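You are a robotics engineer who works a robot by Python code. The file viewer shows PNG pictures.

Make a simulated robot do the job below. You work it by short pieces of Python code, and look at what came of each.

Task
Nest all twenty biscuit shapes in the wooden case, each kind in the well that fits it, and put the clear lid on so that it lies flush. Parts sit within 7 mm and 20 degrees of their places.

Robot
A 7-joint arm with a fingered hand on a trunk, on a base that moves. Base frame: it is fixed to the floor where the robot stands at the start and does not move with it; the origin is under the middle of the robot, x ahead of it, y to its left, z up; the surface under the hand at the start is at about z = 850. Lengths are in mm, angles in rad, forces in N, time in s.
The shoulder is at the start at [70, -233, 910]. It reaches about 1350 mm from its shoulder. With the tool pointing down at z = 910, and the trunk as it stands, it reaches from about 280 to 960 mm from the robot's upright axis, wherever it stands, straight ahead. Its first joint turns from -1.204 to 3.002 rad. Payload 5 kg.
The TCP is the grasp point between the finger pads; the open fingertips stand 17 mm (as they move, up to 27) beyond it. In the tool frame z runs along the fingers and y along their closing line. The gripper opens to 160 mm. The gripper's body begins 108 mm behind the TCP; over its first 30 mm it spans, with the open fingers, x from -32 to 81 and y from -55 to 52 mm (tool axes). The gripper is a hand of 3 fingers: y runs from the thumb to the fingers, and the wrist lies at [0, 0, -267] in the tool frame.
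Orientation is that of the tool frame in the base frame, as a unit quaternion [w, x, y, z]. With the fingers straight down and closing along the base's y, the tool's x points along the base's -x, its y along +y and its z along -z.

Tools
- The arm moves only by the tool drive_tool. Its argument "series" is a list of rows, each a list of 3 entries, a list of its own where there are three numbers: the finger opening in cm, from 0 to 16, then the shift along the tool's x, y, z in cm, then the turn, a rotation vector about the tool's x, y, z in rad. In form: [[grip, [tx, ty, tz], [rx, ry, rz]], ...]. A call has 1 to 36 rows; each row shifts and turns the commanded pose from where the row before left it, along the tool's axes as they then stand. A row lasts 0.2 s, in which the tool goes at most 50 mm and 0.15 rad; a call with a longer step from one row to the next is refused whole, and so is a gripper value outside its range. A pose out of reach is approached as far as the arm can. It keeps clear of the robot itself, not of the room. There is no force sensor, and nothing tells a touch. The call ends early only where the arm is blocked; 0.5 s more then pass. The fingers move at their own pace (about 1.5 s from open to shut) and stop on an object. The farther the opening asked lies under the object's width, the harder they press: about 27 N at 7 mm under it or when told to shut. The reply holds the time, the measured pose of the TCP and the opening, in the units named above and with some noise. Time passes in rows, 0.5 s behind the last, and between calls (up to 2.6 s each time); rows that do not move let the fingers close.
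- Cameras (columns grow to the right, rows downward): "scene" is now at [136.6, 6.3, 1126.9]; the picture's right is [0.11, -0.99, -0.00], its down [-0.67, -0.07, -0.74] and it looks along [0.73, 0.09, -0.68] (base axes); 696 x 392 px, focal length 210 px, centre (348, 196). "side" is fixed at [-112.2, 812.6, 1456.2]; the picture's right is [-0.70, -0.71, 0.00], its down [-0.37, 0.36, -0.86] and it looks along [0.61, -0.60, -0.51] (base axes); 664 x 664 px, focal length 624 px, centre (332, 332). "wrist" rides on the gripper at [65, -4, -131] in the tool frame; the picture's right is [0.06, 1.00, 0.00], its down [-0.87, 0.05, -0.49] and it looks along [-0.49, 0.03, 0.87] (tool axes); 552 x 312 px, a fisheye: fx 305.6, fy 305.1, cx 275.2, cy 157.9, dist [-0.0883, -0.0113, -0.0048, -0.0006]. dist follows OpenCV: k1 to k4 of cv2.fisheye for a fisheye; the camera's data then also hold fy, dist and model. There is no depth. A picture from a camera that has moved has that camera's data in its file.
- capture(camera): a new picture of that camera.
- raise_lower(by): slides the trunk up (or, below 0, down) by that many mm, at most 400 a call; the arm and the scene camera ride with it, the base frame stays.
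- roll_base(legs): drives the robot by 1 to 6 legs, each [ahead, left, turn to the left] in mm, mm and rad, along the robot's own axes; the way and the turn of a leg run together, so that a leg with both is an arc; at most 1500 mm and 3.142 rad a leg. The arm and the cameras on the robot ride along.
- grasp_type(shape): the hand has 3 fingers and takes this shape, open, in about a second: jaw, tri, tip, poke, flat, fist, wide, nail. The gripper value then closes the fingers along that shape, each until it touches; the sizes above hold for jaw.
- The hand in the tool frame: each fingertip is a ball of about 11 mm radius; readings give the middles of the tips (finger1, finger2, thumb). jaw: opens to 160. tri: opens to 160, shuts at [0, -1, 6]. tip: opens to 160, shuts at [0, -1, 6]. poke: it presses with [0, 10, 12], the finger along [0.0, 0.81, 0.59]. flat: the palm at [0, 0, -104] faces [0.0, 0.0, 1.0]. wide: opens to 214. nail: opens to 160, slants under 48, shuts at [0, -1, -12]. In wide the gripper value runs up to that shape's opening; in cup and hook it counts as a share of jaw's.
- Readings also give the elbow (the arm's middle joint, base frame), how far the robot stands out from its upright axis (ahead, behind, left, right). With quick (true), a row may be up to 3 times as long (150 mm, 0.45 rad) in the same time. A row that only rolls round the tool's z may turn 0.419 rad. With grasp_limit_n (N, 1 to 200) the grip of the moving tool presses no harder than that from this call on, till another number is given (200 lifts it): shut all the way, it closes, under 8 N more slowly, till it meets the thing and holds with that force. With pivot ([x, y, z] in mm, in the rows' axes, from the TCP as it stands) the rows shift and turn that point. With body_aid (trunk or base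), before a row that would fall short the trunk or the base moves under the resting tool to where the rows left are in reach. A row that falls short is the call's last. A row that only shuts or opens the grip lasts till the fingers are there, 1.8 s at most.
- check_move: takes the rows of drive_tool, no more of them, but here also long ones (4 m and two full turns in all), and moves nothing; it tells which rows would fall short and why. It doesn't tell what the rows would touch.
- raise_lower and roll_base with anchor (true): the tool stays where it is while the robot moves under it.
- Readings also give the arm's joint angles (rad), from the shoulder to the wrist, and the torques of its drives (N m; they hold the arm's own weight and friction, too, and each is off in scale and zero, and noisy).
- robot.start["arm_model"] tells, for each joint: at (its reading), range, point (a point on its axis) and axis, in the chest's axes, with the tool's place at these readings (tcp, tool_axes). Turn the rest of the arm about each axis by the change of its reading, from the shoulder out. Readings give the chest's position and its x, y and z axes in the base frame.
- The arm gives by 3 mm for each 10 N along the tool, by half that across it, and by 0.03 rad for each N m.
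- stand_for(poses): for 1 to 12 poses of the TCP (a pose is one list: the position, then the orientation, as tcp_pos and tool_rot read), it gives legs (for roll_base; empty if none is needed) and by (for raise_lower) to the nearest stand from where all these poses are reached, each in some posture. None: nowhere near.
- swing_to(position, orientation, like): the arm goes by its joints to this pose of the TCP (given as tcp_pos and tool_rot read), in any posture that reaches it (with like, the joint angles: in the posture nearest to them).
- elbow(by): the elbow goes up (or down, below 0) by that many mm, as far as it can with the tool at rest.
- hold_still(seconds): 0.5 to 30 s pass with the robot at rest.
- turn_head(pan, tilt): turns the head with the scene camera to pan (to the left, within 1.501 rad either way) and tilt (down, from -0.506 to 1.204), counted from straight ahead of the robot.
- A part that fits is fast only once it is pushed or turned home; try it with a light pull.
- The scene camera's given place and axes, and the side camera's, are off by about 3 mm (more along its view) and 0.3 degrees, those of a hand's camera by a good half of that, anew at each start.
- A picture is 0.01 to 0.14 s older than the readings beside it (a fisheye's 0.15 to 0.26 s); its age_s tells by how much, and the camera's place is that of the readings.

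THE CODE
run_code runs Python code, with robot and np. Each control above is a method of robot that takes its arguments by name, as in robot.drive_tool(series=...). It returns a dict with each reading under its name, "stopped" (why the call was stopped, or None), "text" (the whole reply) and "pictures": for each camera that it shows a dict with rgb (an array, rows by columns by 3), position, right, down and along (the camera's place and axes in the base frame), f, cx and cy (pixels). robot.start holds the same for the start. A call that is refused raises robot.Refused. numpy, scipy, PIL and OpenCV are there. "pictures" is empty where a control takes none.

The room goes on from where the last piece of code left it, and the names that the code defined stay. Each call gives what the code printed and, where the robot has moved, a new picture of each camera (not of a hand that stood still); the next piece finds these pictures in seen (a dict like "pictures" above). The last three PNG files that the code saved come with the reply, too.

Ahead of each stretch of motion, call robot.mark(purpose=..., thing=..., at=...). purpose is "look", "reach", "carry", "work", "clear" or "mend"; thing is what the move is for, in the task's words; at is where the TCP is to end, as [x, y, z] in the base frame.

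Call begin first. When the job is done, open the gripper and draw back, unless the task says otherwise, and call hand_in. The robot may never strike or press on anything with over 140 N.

Request:
begin()

```text
The code runs in /workdir/runs/start0.
clock: 0.0
tcp_pos: [678.6, -145.5, 1104.0]
tool_rot: [0.0, 0.0, 1.0, 0.001]
finger_gap: 159.8
shape: jaw
fingertips: [[14.7, 90.4, 6.7], [-14.5, 90.1, 7.6], [-0.1, -92.1, 5.1]]
joint angles: [2.761, 0.305, -2.314, 1.576, -1.461, 1.084, 0.88]
joint torques: [32.5, -2.94, 10.53, -17.71, -0.3, -0.02, 0.14]
elbow: [296.2, -378.0, 1407.0]
trunk travel left (down, up): [-300.0, 640.0]
robot x, y, heading: [0.8, 0.9, 0.001]
stands out: [742.0, 280.0, 280.0, 477.0]
chest position: [3.2, -2.5, 909.8]
chest axes: [[1.0, 0.0, -0.0034], [0.0, 1.0, 0.0028], [0.0034, -0.0028, 1.0]]
head pan, tilt: [0.113, 0.738]
at 0 s; pictures: scene, wrist, side
```

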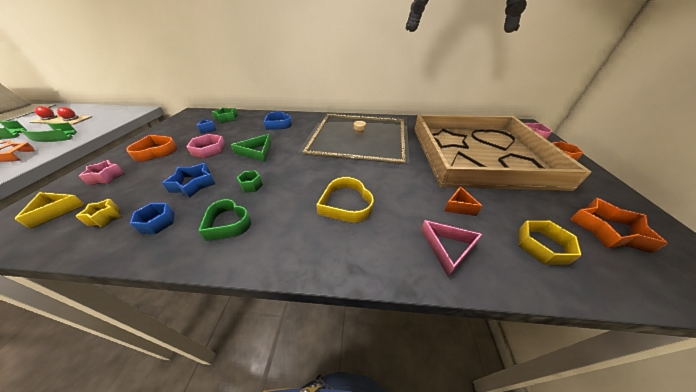

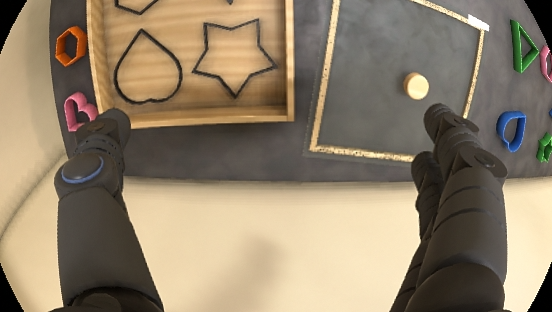

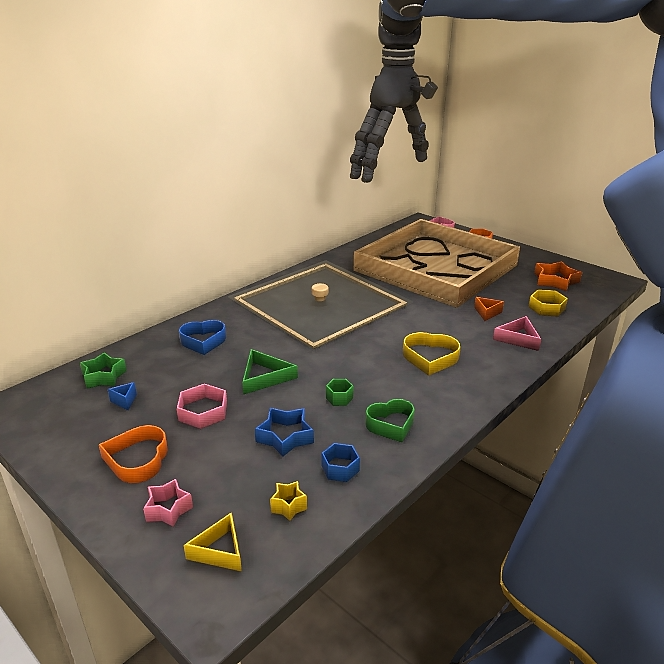

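```python
import cv2, json
from PIL import Image
print(robot.start.keys())
for k,v in robot.start.items():
    if k not in('pictures','text'): print(k,v)
for n,p in robot.start['pictures'].items():
    print(n,{k:(v if k!='rgb' else v.shape) for k,v in p.items()})
def save(rgb,name,s=2,box=None):
    im=Image.fromarray(np.asarray(rgb).astype(np.uint8))
    if box: im=im.crop(box)
    im=im.resize((int(im.width*s),int(im.height*s)),Image.LANCZOS); im.save(name)
P0=robot.start['pictures']
save(P0['scene']['rgb'],'a.png',2.5)
save(P0['side']['rgb'],'b.png',2.5,(40,180,664,620))
save(P0['wrist']['rgb'],'c.png',3)
```

```text
dict_keys(['stopped', 'text', 'clock', 'tcp_pos', 'tool_rot', 'finger_gap', 'shape', 'fingertips', 'joint angles', 'joint torques', 'elbow', 'trunk travel left (down, up)', 'robot x, y, heading', 'stands out', 'chest position', 'chest axes', 'head pan, tilt', 'pictures', 'arm_model'])
stopped None
clock 0.0
tcp_pos [678.6, -145.5, 1104.0]
tool_rot [0.0, 0.0, 1.0, 0.001]
finger_gap 159.8
shape jaw
fingertips [[14.7, 90.4, 6.7], [-14.5, 90.1, 7.6], [-0.1, -92.1, 5.1]]
joint angles [2.761, 0.305, -2.314, 1.576, -1.461, 1.084, 0.88]
joint torques [32.5, -2.94, 10.53, -17.71, -0.3, -0.02, 0.14]
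elbow [296.2, -378.0, 1407.0]
trunk travel left (down, up) [-300.0, 640.0]
robot x, y, heading [0.8, 0.9, 0.001]
stands out [742.0, 280.0, 280.0, 477.0]
chest position [3.2, -2.5, 909.8]
chest axes [[1.0, 0.0, -0.0034], [0.0, 1.0, 0.0028], [0.0034, -0.0028, 1.0]]
head pan, tilt [0.113, 0.738]
arm_model {'at': [2.76059, 0.30578, -2.31448, 1.57568, -1.46119, 1.0835, 0.87877], 'range': [[-1.15192, 2.96706], [-0.40143, 2.56563], [-2.56563, 2.56563], [0.03491, 2.51327], [-1.46608, 1.46608], [-2.00713, 2.00713], [-3.00197, 3.00197]], 'point': [[66.9, -142.7, 1.2], [66.9, -230.7, 1.4], [126.1, -281.0, 150.9], [291.1, -371.9, 498.0], [605.4, -84.7, 510.2], [669.7, -138.1, 466.7], [670.0, -138.3, 411.7]], 'axis': [[0.0, -1.0, 0.0028], [0.9296, -0.001, -0.3687], [0.3516, -0.2985, 0.8873], [-0.609, 0.647, 0.4589], [0.3551, -0.295, 0.8871], [0.6385, 0.7696, 0.0004], [0.006, -0.0045, -1.0]], 'slides': [False, False, False, False, False, False, False], 'tcp': [671.3, -139.3, 200.0], 'tool_axes': [[-1.0, 0.0005, -0.006], [0.0006, 1.0, -0.0045], [0.006, -0.0045, -1.0]]}
scene {'position': array([ 136.6,    6.3, 1126.9]), 'right': array([ 0.1135, -0.9935, -0.0031]), 'down': array([-0.6715, -0.0744, -0.7372]), 'along': array([ 0.7322,  0.0858, -0.6756]), 'f': 210.2, 'cx': 348.0, 'cy': 196.0, 'age_s': 0.035, 'rgb': (392, 696, 3)}
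wrist {'position': array([ 612.8, -150.6, 1234.4]), 'right': array([-0.0615,  0.9981,  0.0021]), 'down': array([0.87  , 0.0525, 0.4904]), 'along': array([ 0.4894,  0.032 , -0.8715]), 'f': 305.6, 'cx': 275.2, 'cy': 157.9, 'fy': 305.1, 'dist': array([-0.0883, -0.0113, -0.0048, -0.0006]), 'model': 'fisheye', 'age_s': 0.259, 'rgb': (312, 552, 3)}
side {'position': array([-112.2,  812.6, 1456.2]), 'right': array([-0.7035, -0.7106,  0.    ]), 'down': array([-0.3651,  0.3615, -0.8579]), 'along': array([ 0.6097, -0.6036, -0.5138]), 'f': 624.4, 'cx': 332.0, 'cy': 332.0, 'age_s': 0.079, 'rgb': (664, 664, 3)}
at 0 s; pictures: a.png, b.png, c.png
```

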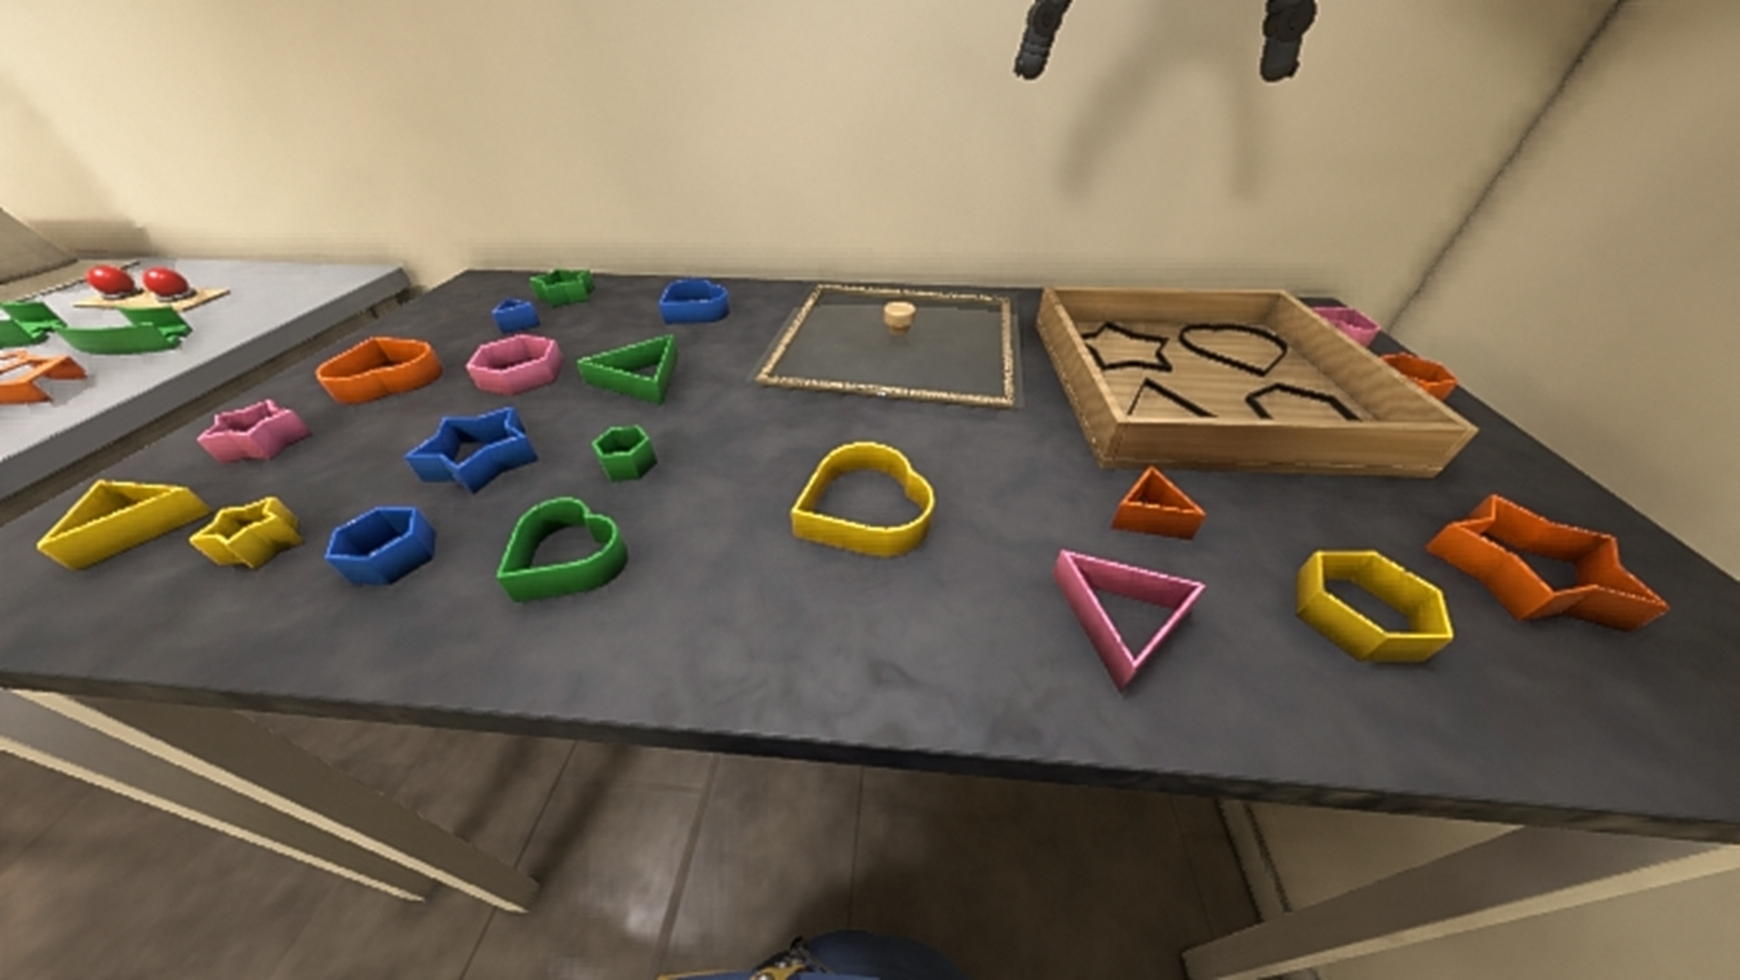

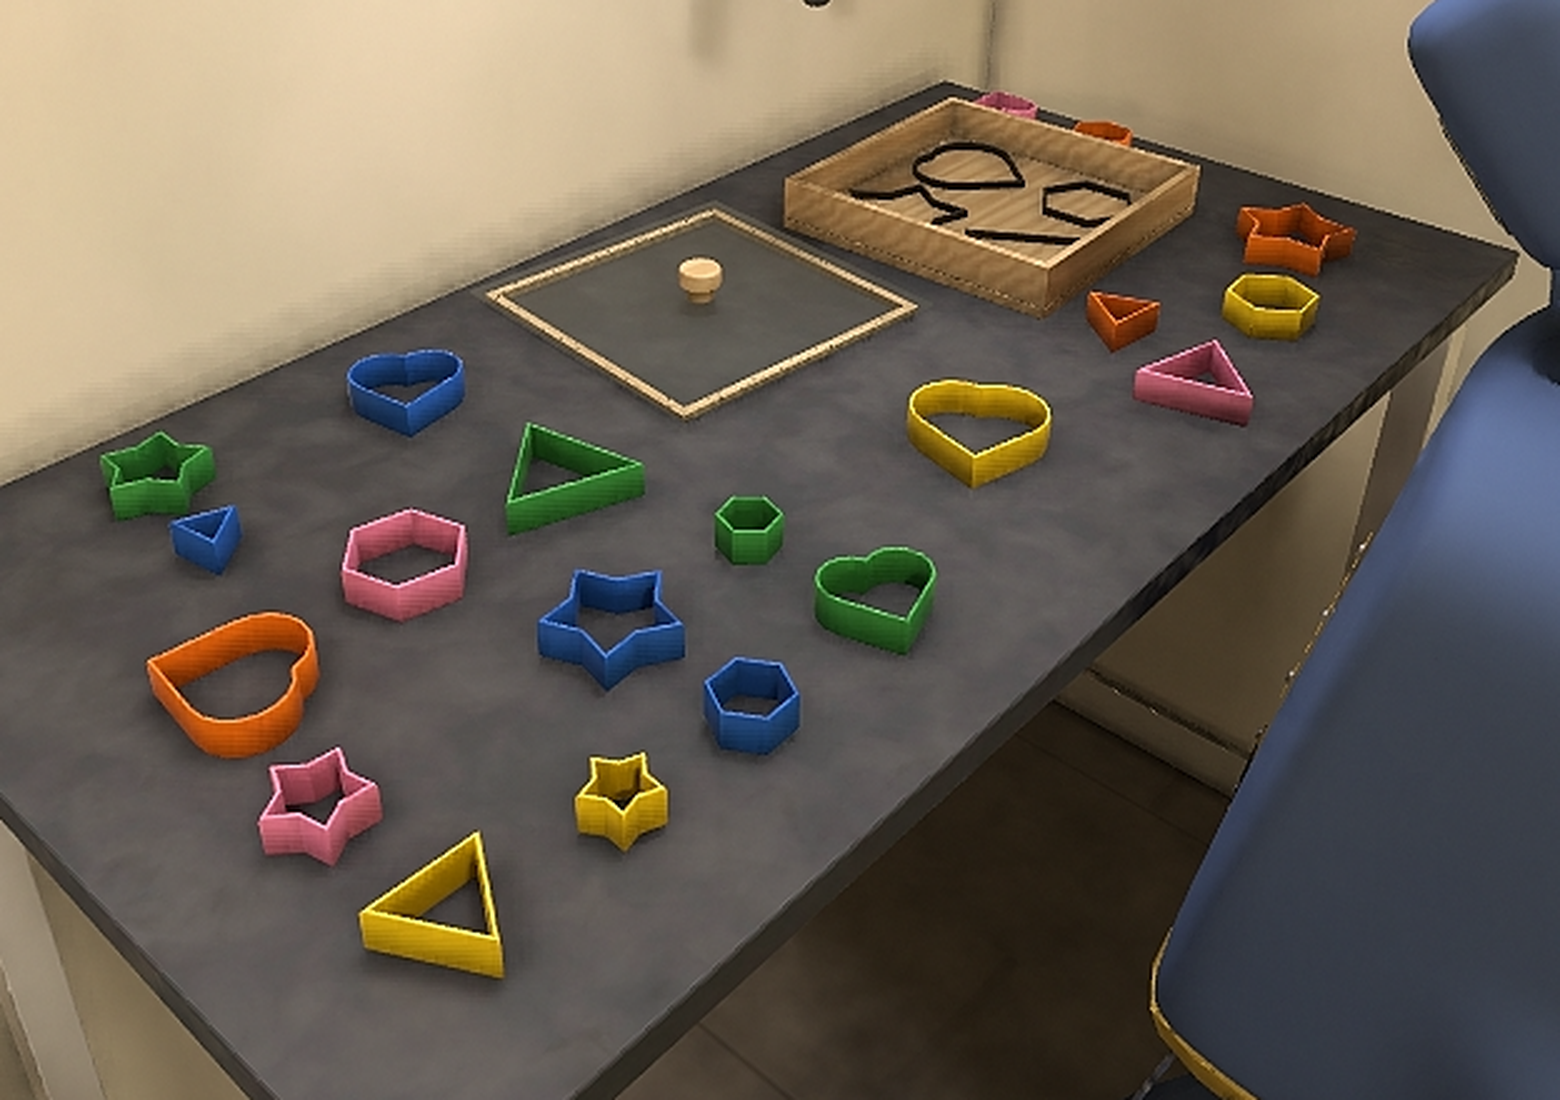

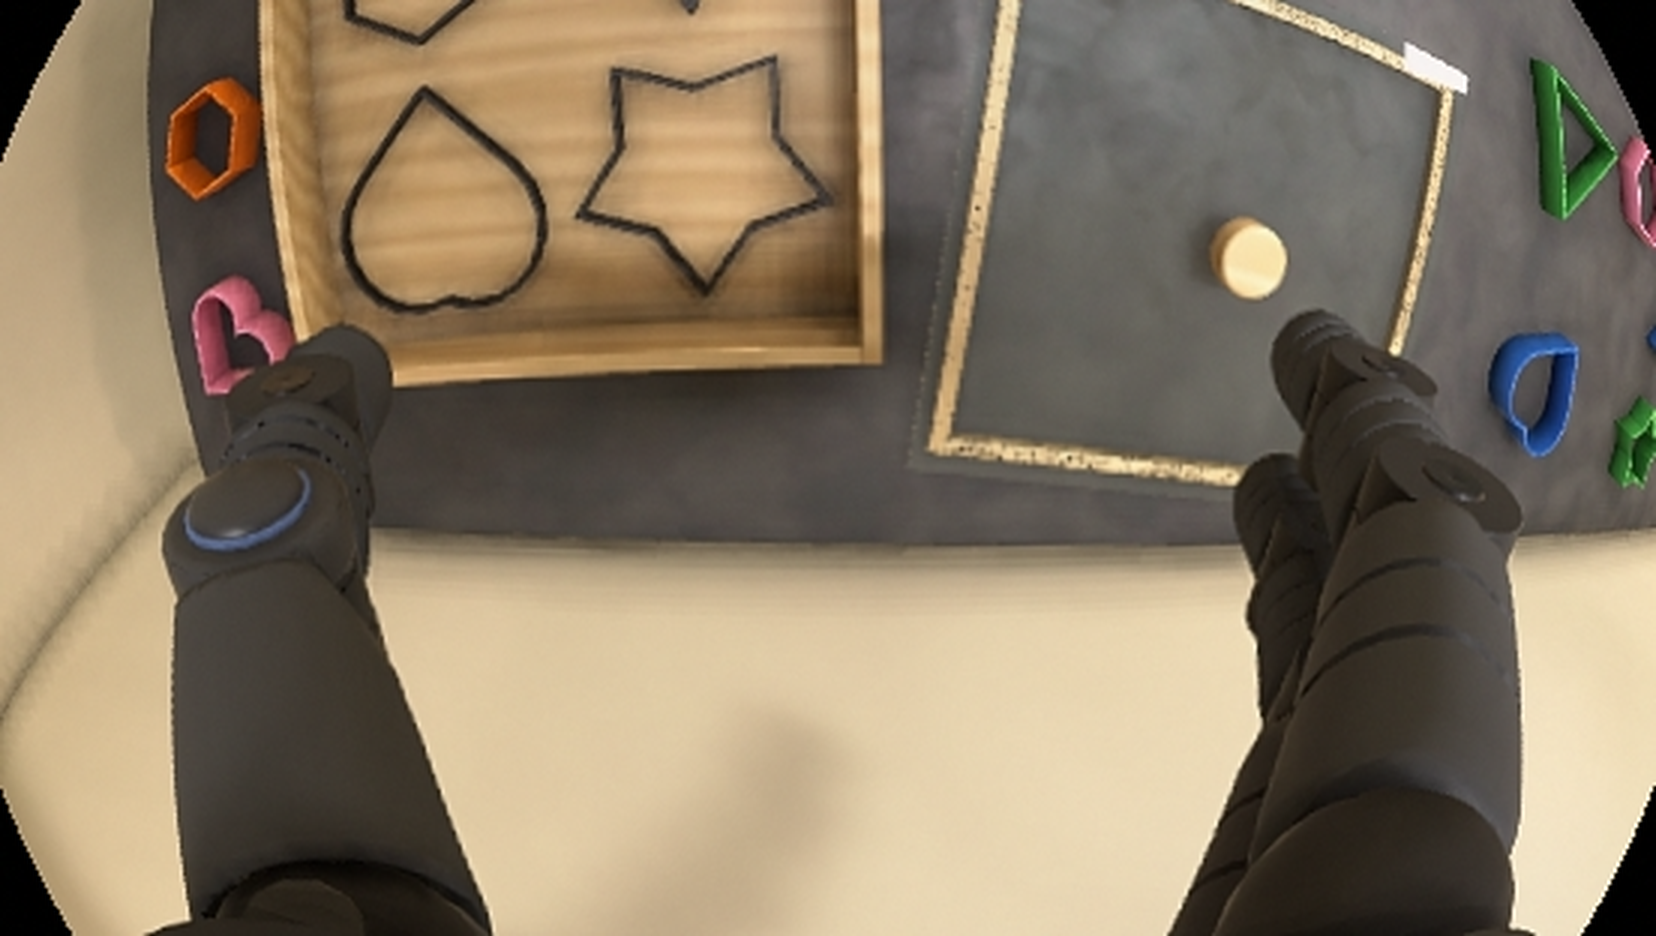

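```python
import numpy as np, cv2
from scipy.spatial.transform import Rotation as Rot
def cap(cam,n=4):
    ps=[robot.capture(camera=cam) for _ in range(n)]
    p=dict(ps[-1]['pictures'][cam])
    p['rgb']=np.mean([q['pictures'][cam]['rgb'].astype(float) for q in ps],0)
    for k in('position','right','down','along'):
        p[k]=np.mean([q['pictures'][cam][k] for q in ps],0)
    p['rd']={k:v for k,v in ps[-1].items() if k not in('pictures','text')}
    return p
def camR(p):
    M=np.array([p['right'],p['down'],p['along']],float)
    U,S,V=np.linalg.svd(M); return U@V
def proj(p,X):
    X=np.asarray(X,float); c=(X-p['position'])@camR(p).T
    if p.get('model')=='fisheye':
        r=np.hypot(c[...,0],c[...,1])+1e-9; th=np.arctan2(r,c[...,2]); k=p['dist']
        td=th*(1+k[0]*th**2+k[1]*th**4+k[2]*th**6+k[3]*th**8)
        td=np.where(th>1.35,5,td)
        return np.stack([p['cx']+p['f']*td*c[...,0]/r,p['cy']+p['fy']*td*c[...,1]/r],-1)
    return np.stack([p['cx']+p['f']*c[...,0]/c[...,2],p['cy']+p['f']*c[...,1]/c[...,2]],-1)
def ray(p,uv):
    uv=np.asarray(uv,float)
    x=(uv[...,0]-p['cx'])/p['f']; y=(uv[...,1]-p['cy'])/p.get('fy',p['f'])
    if p.get('model')=='fisheye':
        td=np.hypot(x,y)+1e-12; th=td.copy(); k=p['dist']
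        for _ in range(20):
            th=th-(th*(1+k[0]*th**2+k[1]*th**4+k[2]*th**6+k[3]*th**8)-td)/(1+3*k[0]*th**2+5*k[1]*th**4+7*k[2]*th**6+9*k[3]*th**8)
        d=np.stack([np.sin(th)*x/td,np.sin(th)*y/td,np.cos(th)],-1)
    else:
        d=np.stack([x,y,np.ones_like(x)],-1); d/=np.linalg.norm(d,axis=-1,keepdims=True)
    return d@camR(p)
def onz(p,uv,z):
    d=ray(p,uv); t=(z-p['position'][2])/d[...,2]
    return p['position']+d*t[...,None]
def tri(obs):
    A=np.zeros((3,3));b=np.zeros(3)
    for p,uv in obs:
        d=ray(p,uv);M=np.eye(3)-np.outer(d,d);A+=M;b+=M@p['position']
    X=np.linalg.solve(A,b)
    return X,[np.round(proj(p,X)-uv,1) for p,uv in obs]
def top(p,z,xr,yr,s=1.5,grid=50):
    # up = +x, left = +y
    xs=np.arange(xr[1],xr[0],-1/s); ys=np.arange(yr[1],yr[0],-1/s)
    X=np.stack(list(np.meshgrid(xs,ys,indexing='ij'))+[np.full((len(xs),len(ys)),float(z))],-1)
    uv=proj(p,X).astype(np.float32)
    im=cv2.remap(np.asarray(p['rgb'],np.float32),uv[...,0],uv[...,1],cv2.INTER_CUBIC)
    im=np.clip(im,0,255).astype(np.uint8).copy()
    if grid:
        ov=im.copy()
        for x in range(int(np.ceil(xr[0]/grid))*grid,int(xr[1]),grid):
            r=int(round((xr[1]-x)*s)); cv2.line(ov,(0,r),(im.shape[1],r),(255,255,255),1); cv2.putText(im,str(x),(2,r-2),0,0.45,(0,255,255),1);cv2.putText(ov,str(x),(2,r-2),0,0.45,(0,255,255),1)
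        for y in range(int(np.ceil(yr[0]/grid))*grid,int(yr[1]),grid):
            c=int(round((yr[1]-y)*s)); cv2.line(ov,(c,0),(c,im.shape[0]),(255,255,255),1); cv2.putText(im,str(y),(c+2,12),0,0.45,(0,255,255),1);cv2.putText(ov,str(y),(c+2,12),0,0.45,(0,255,255),1)
        im=cv2.addWeighted(im,0.75,ov,0.25,0)
    return im
S0=cap('scene',6);D0=cap('side',6);W0=cap('wrist',6)
print(S0['rd'])
Image.fromarray(top(S0,875,(230,850),(-520,700),1.4)).save('a.png')
Image.fromarray(top(D0,875,(230,850),(-520,700),1.4)).save('b.png')
Image.fromarray(top(W0,860,(530,850),(-520,400),1.8)).save('c.png')
```

```text
{'stopped': None, 'taken': ''}
at 0 s; pictures: a.png, b.png, c.png
```

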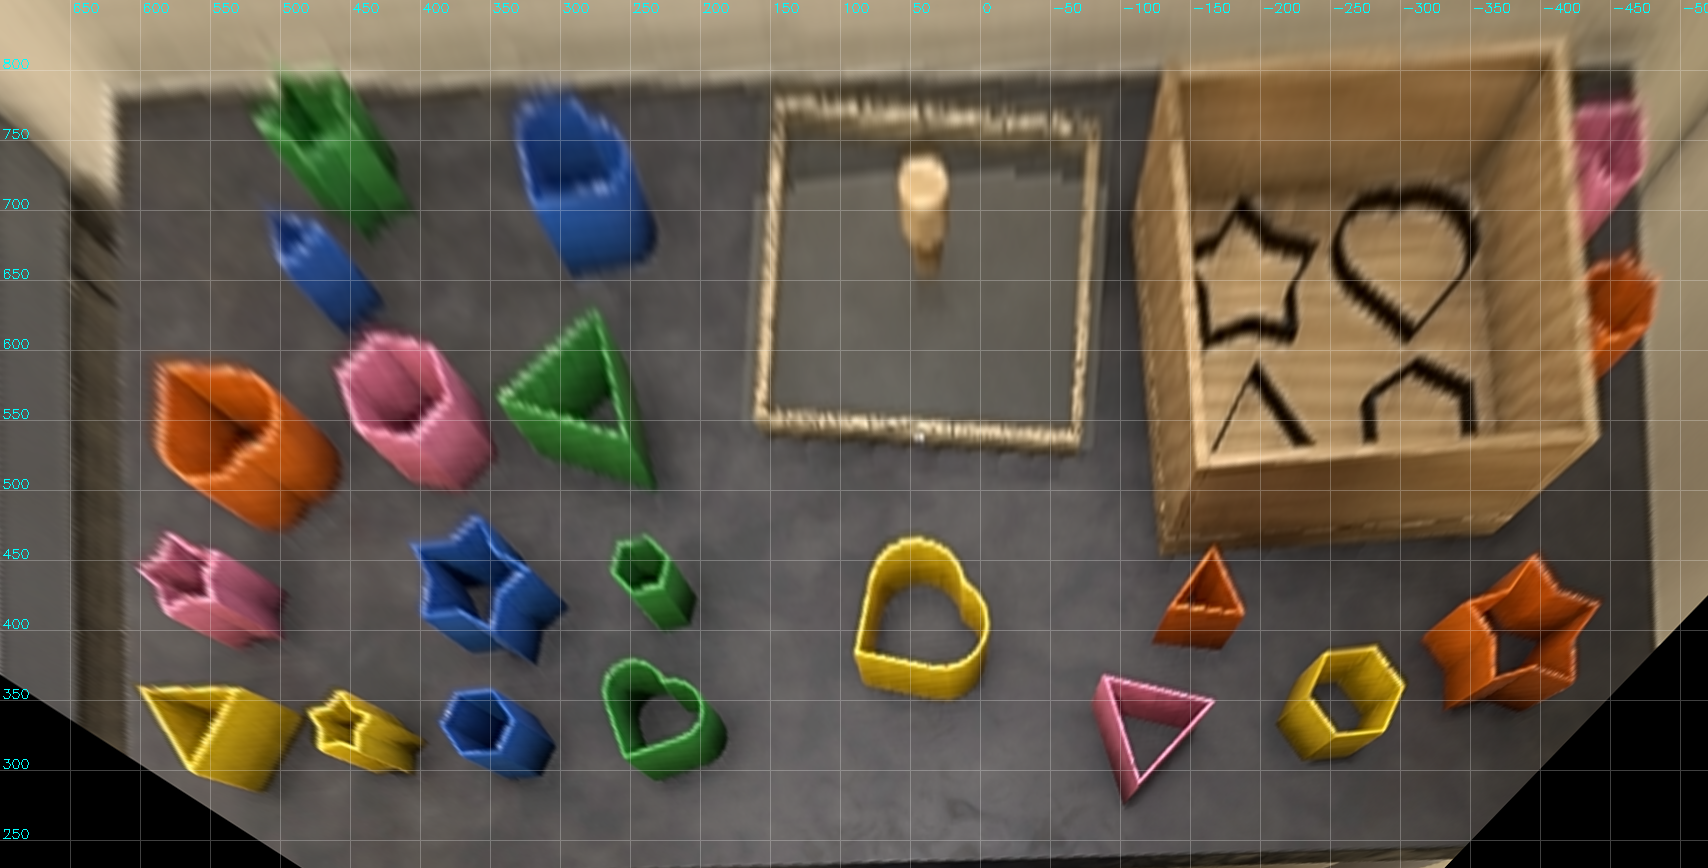

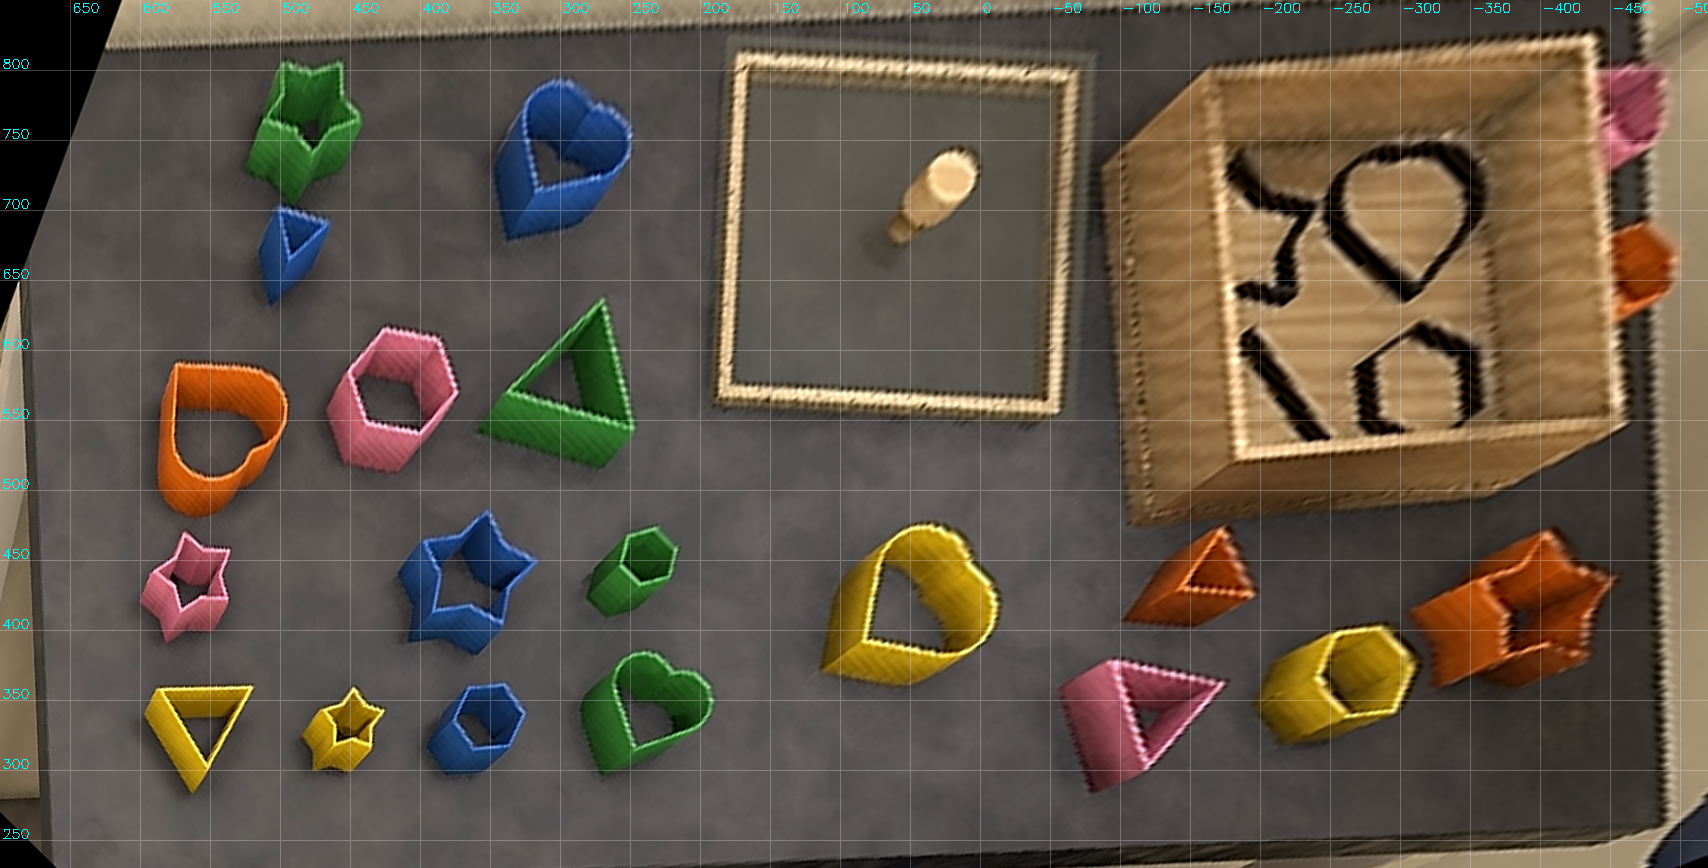

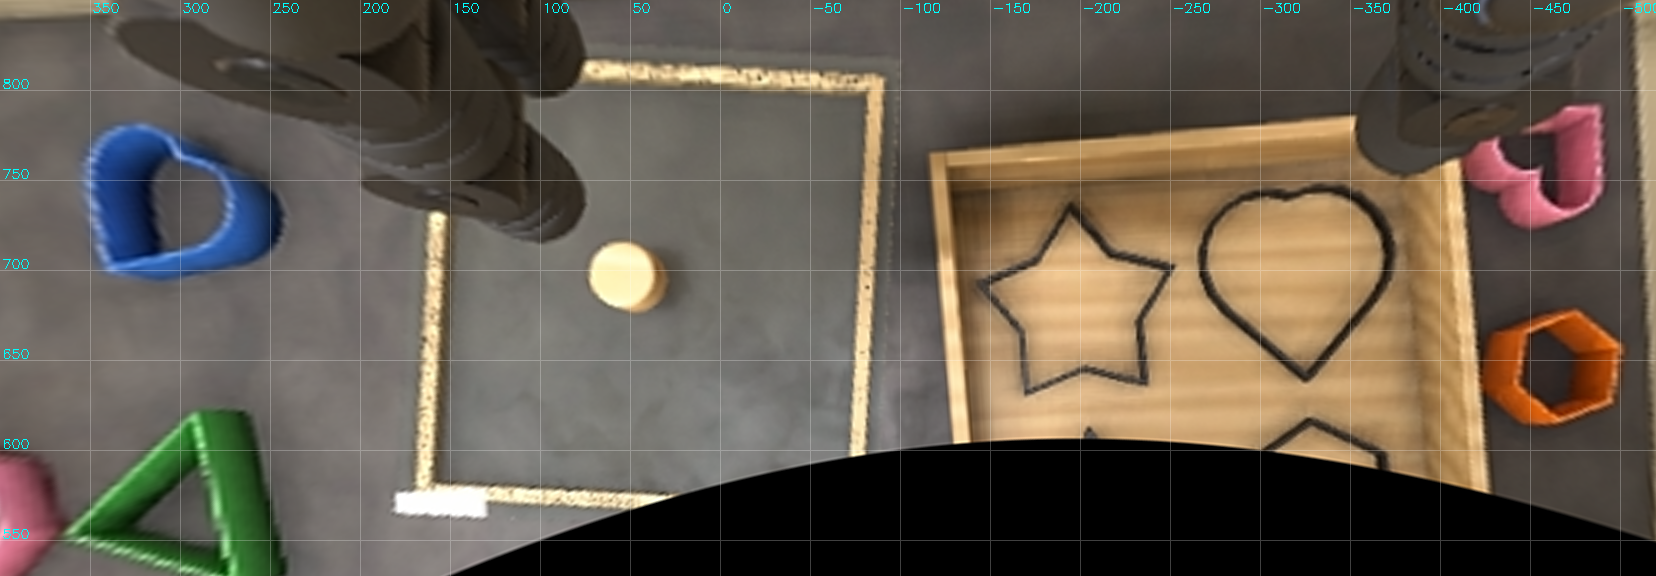

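```python
ims=[top(D0,875,(470,610),(480,620),5,0),top(D0,875,(280,420),(165,305),5,0),top(W0,860,(620,760),(-390,-250),5,0),top(W0,860,(610,750),(-265,-125),5,0),top(W0,875,(670,810),(-510,-370),5,0),top(S0,875,(345,485),(-30,110),5,0)]
Image.fromarray(np.vstack([np.hstack(ims[:3]),np.hstack(ims[3:])])).save('a.png')
save(D0['rgb'],'b.png',6,(330,110,600,330))
for i in range(4):
    r=robot.capture(camera='wrist'); p=r['pictures']['wrist']; print(p['position'],p['right'],p['along'],p['age_s'],p['rgb'].mean(), (p['rgb'].astype(float)-W0['rgb']).std())
print(r['text'])
import os; print(os.cpu_count())
```

```text
[ 612.8 -150.6 1234.4] [-0.0615  0.9981  0.0021] [ 0.4894  0.032  -0.8715] 0.259 123.52933776167473 2.5050548356893474
[ 612.8 -150.6 1234.4] [-0.0615  0.9981  0.0021] [ 0.4894  0.032  -0.8715] 0.259 121.59330871423263 3.3560937112816625
[ 612.8 -150.6 1234.4] [-0.0615  0.9981  0.0021] [ 0.4894  0.032  -0.8715] 0.259 136.51832303666544 3.79360324884126
[ 612.8 -150.6 1234.4] [-0.0615  0.9981  0.0021] [ 0.4894  0.032  -0.8715] 0.259 121.76374953548867 3.283221888969019
taken
2
at 0 s; pictures: b.png
```

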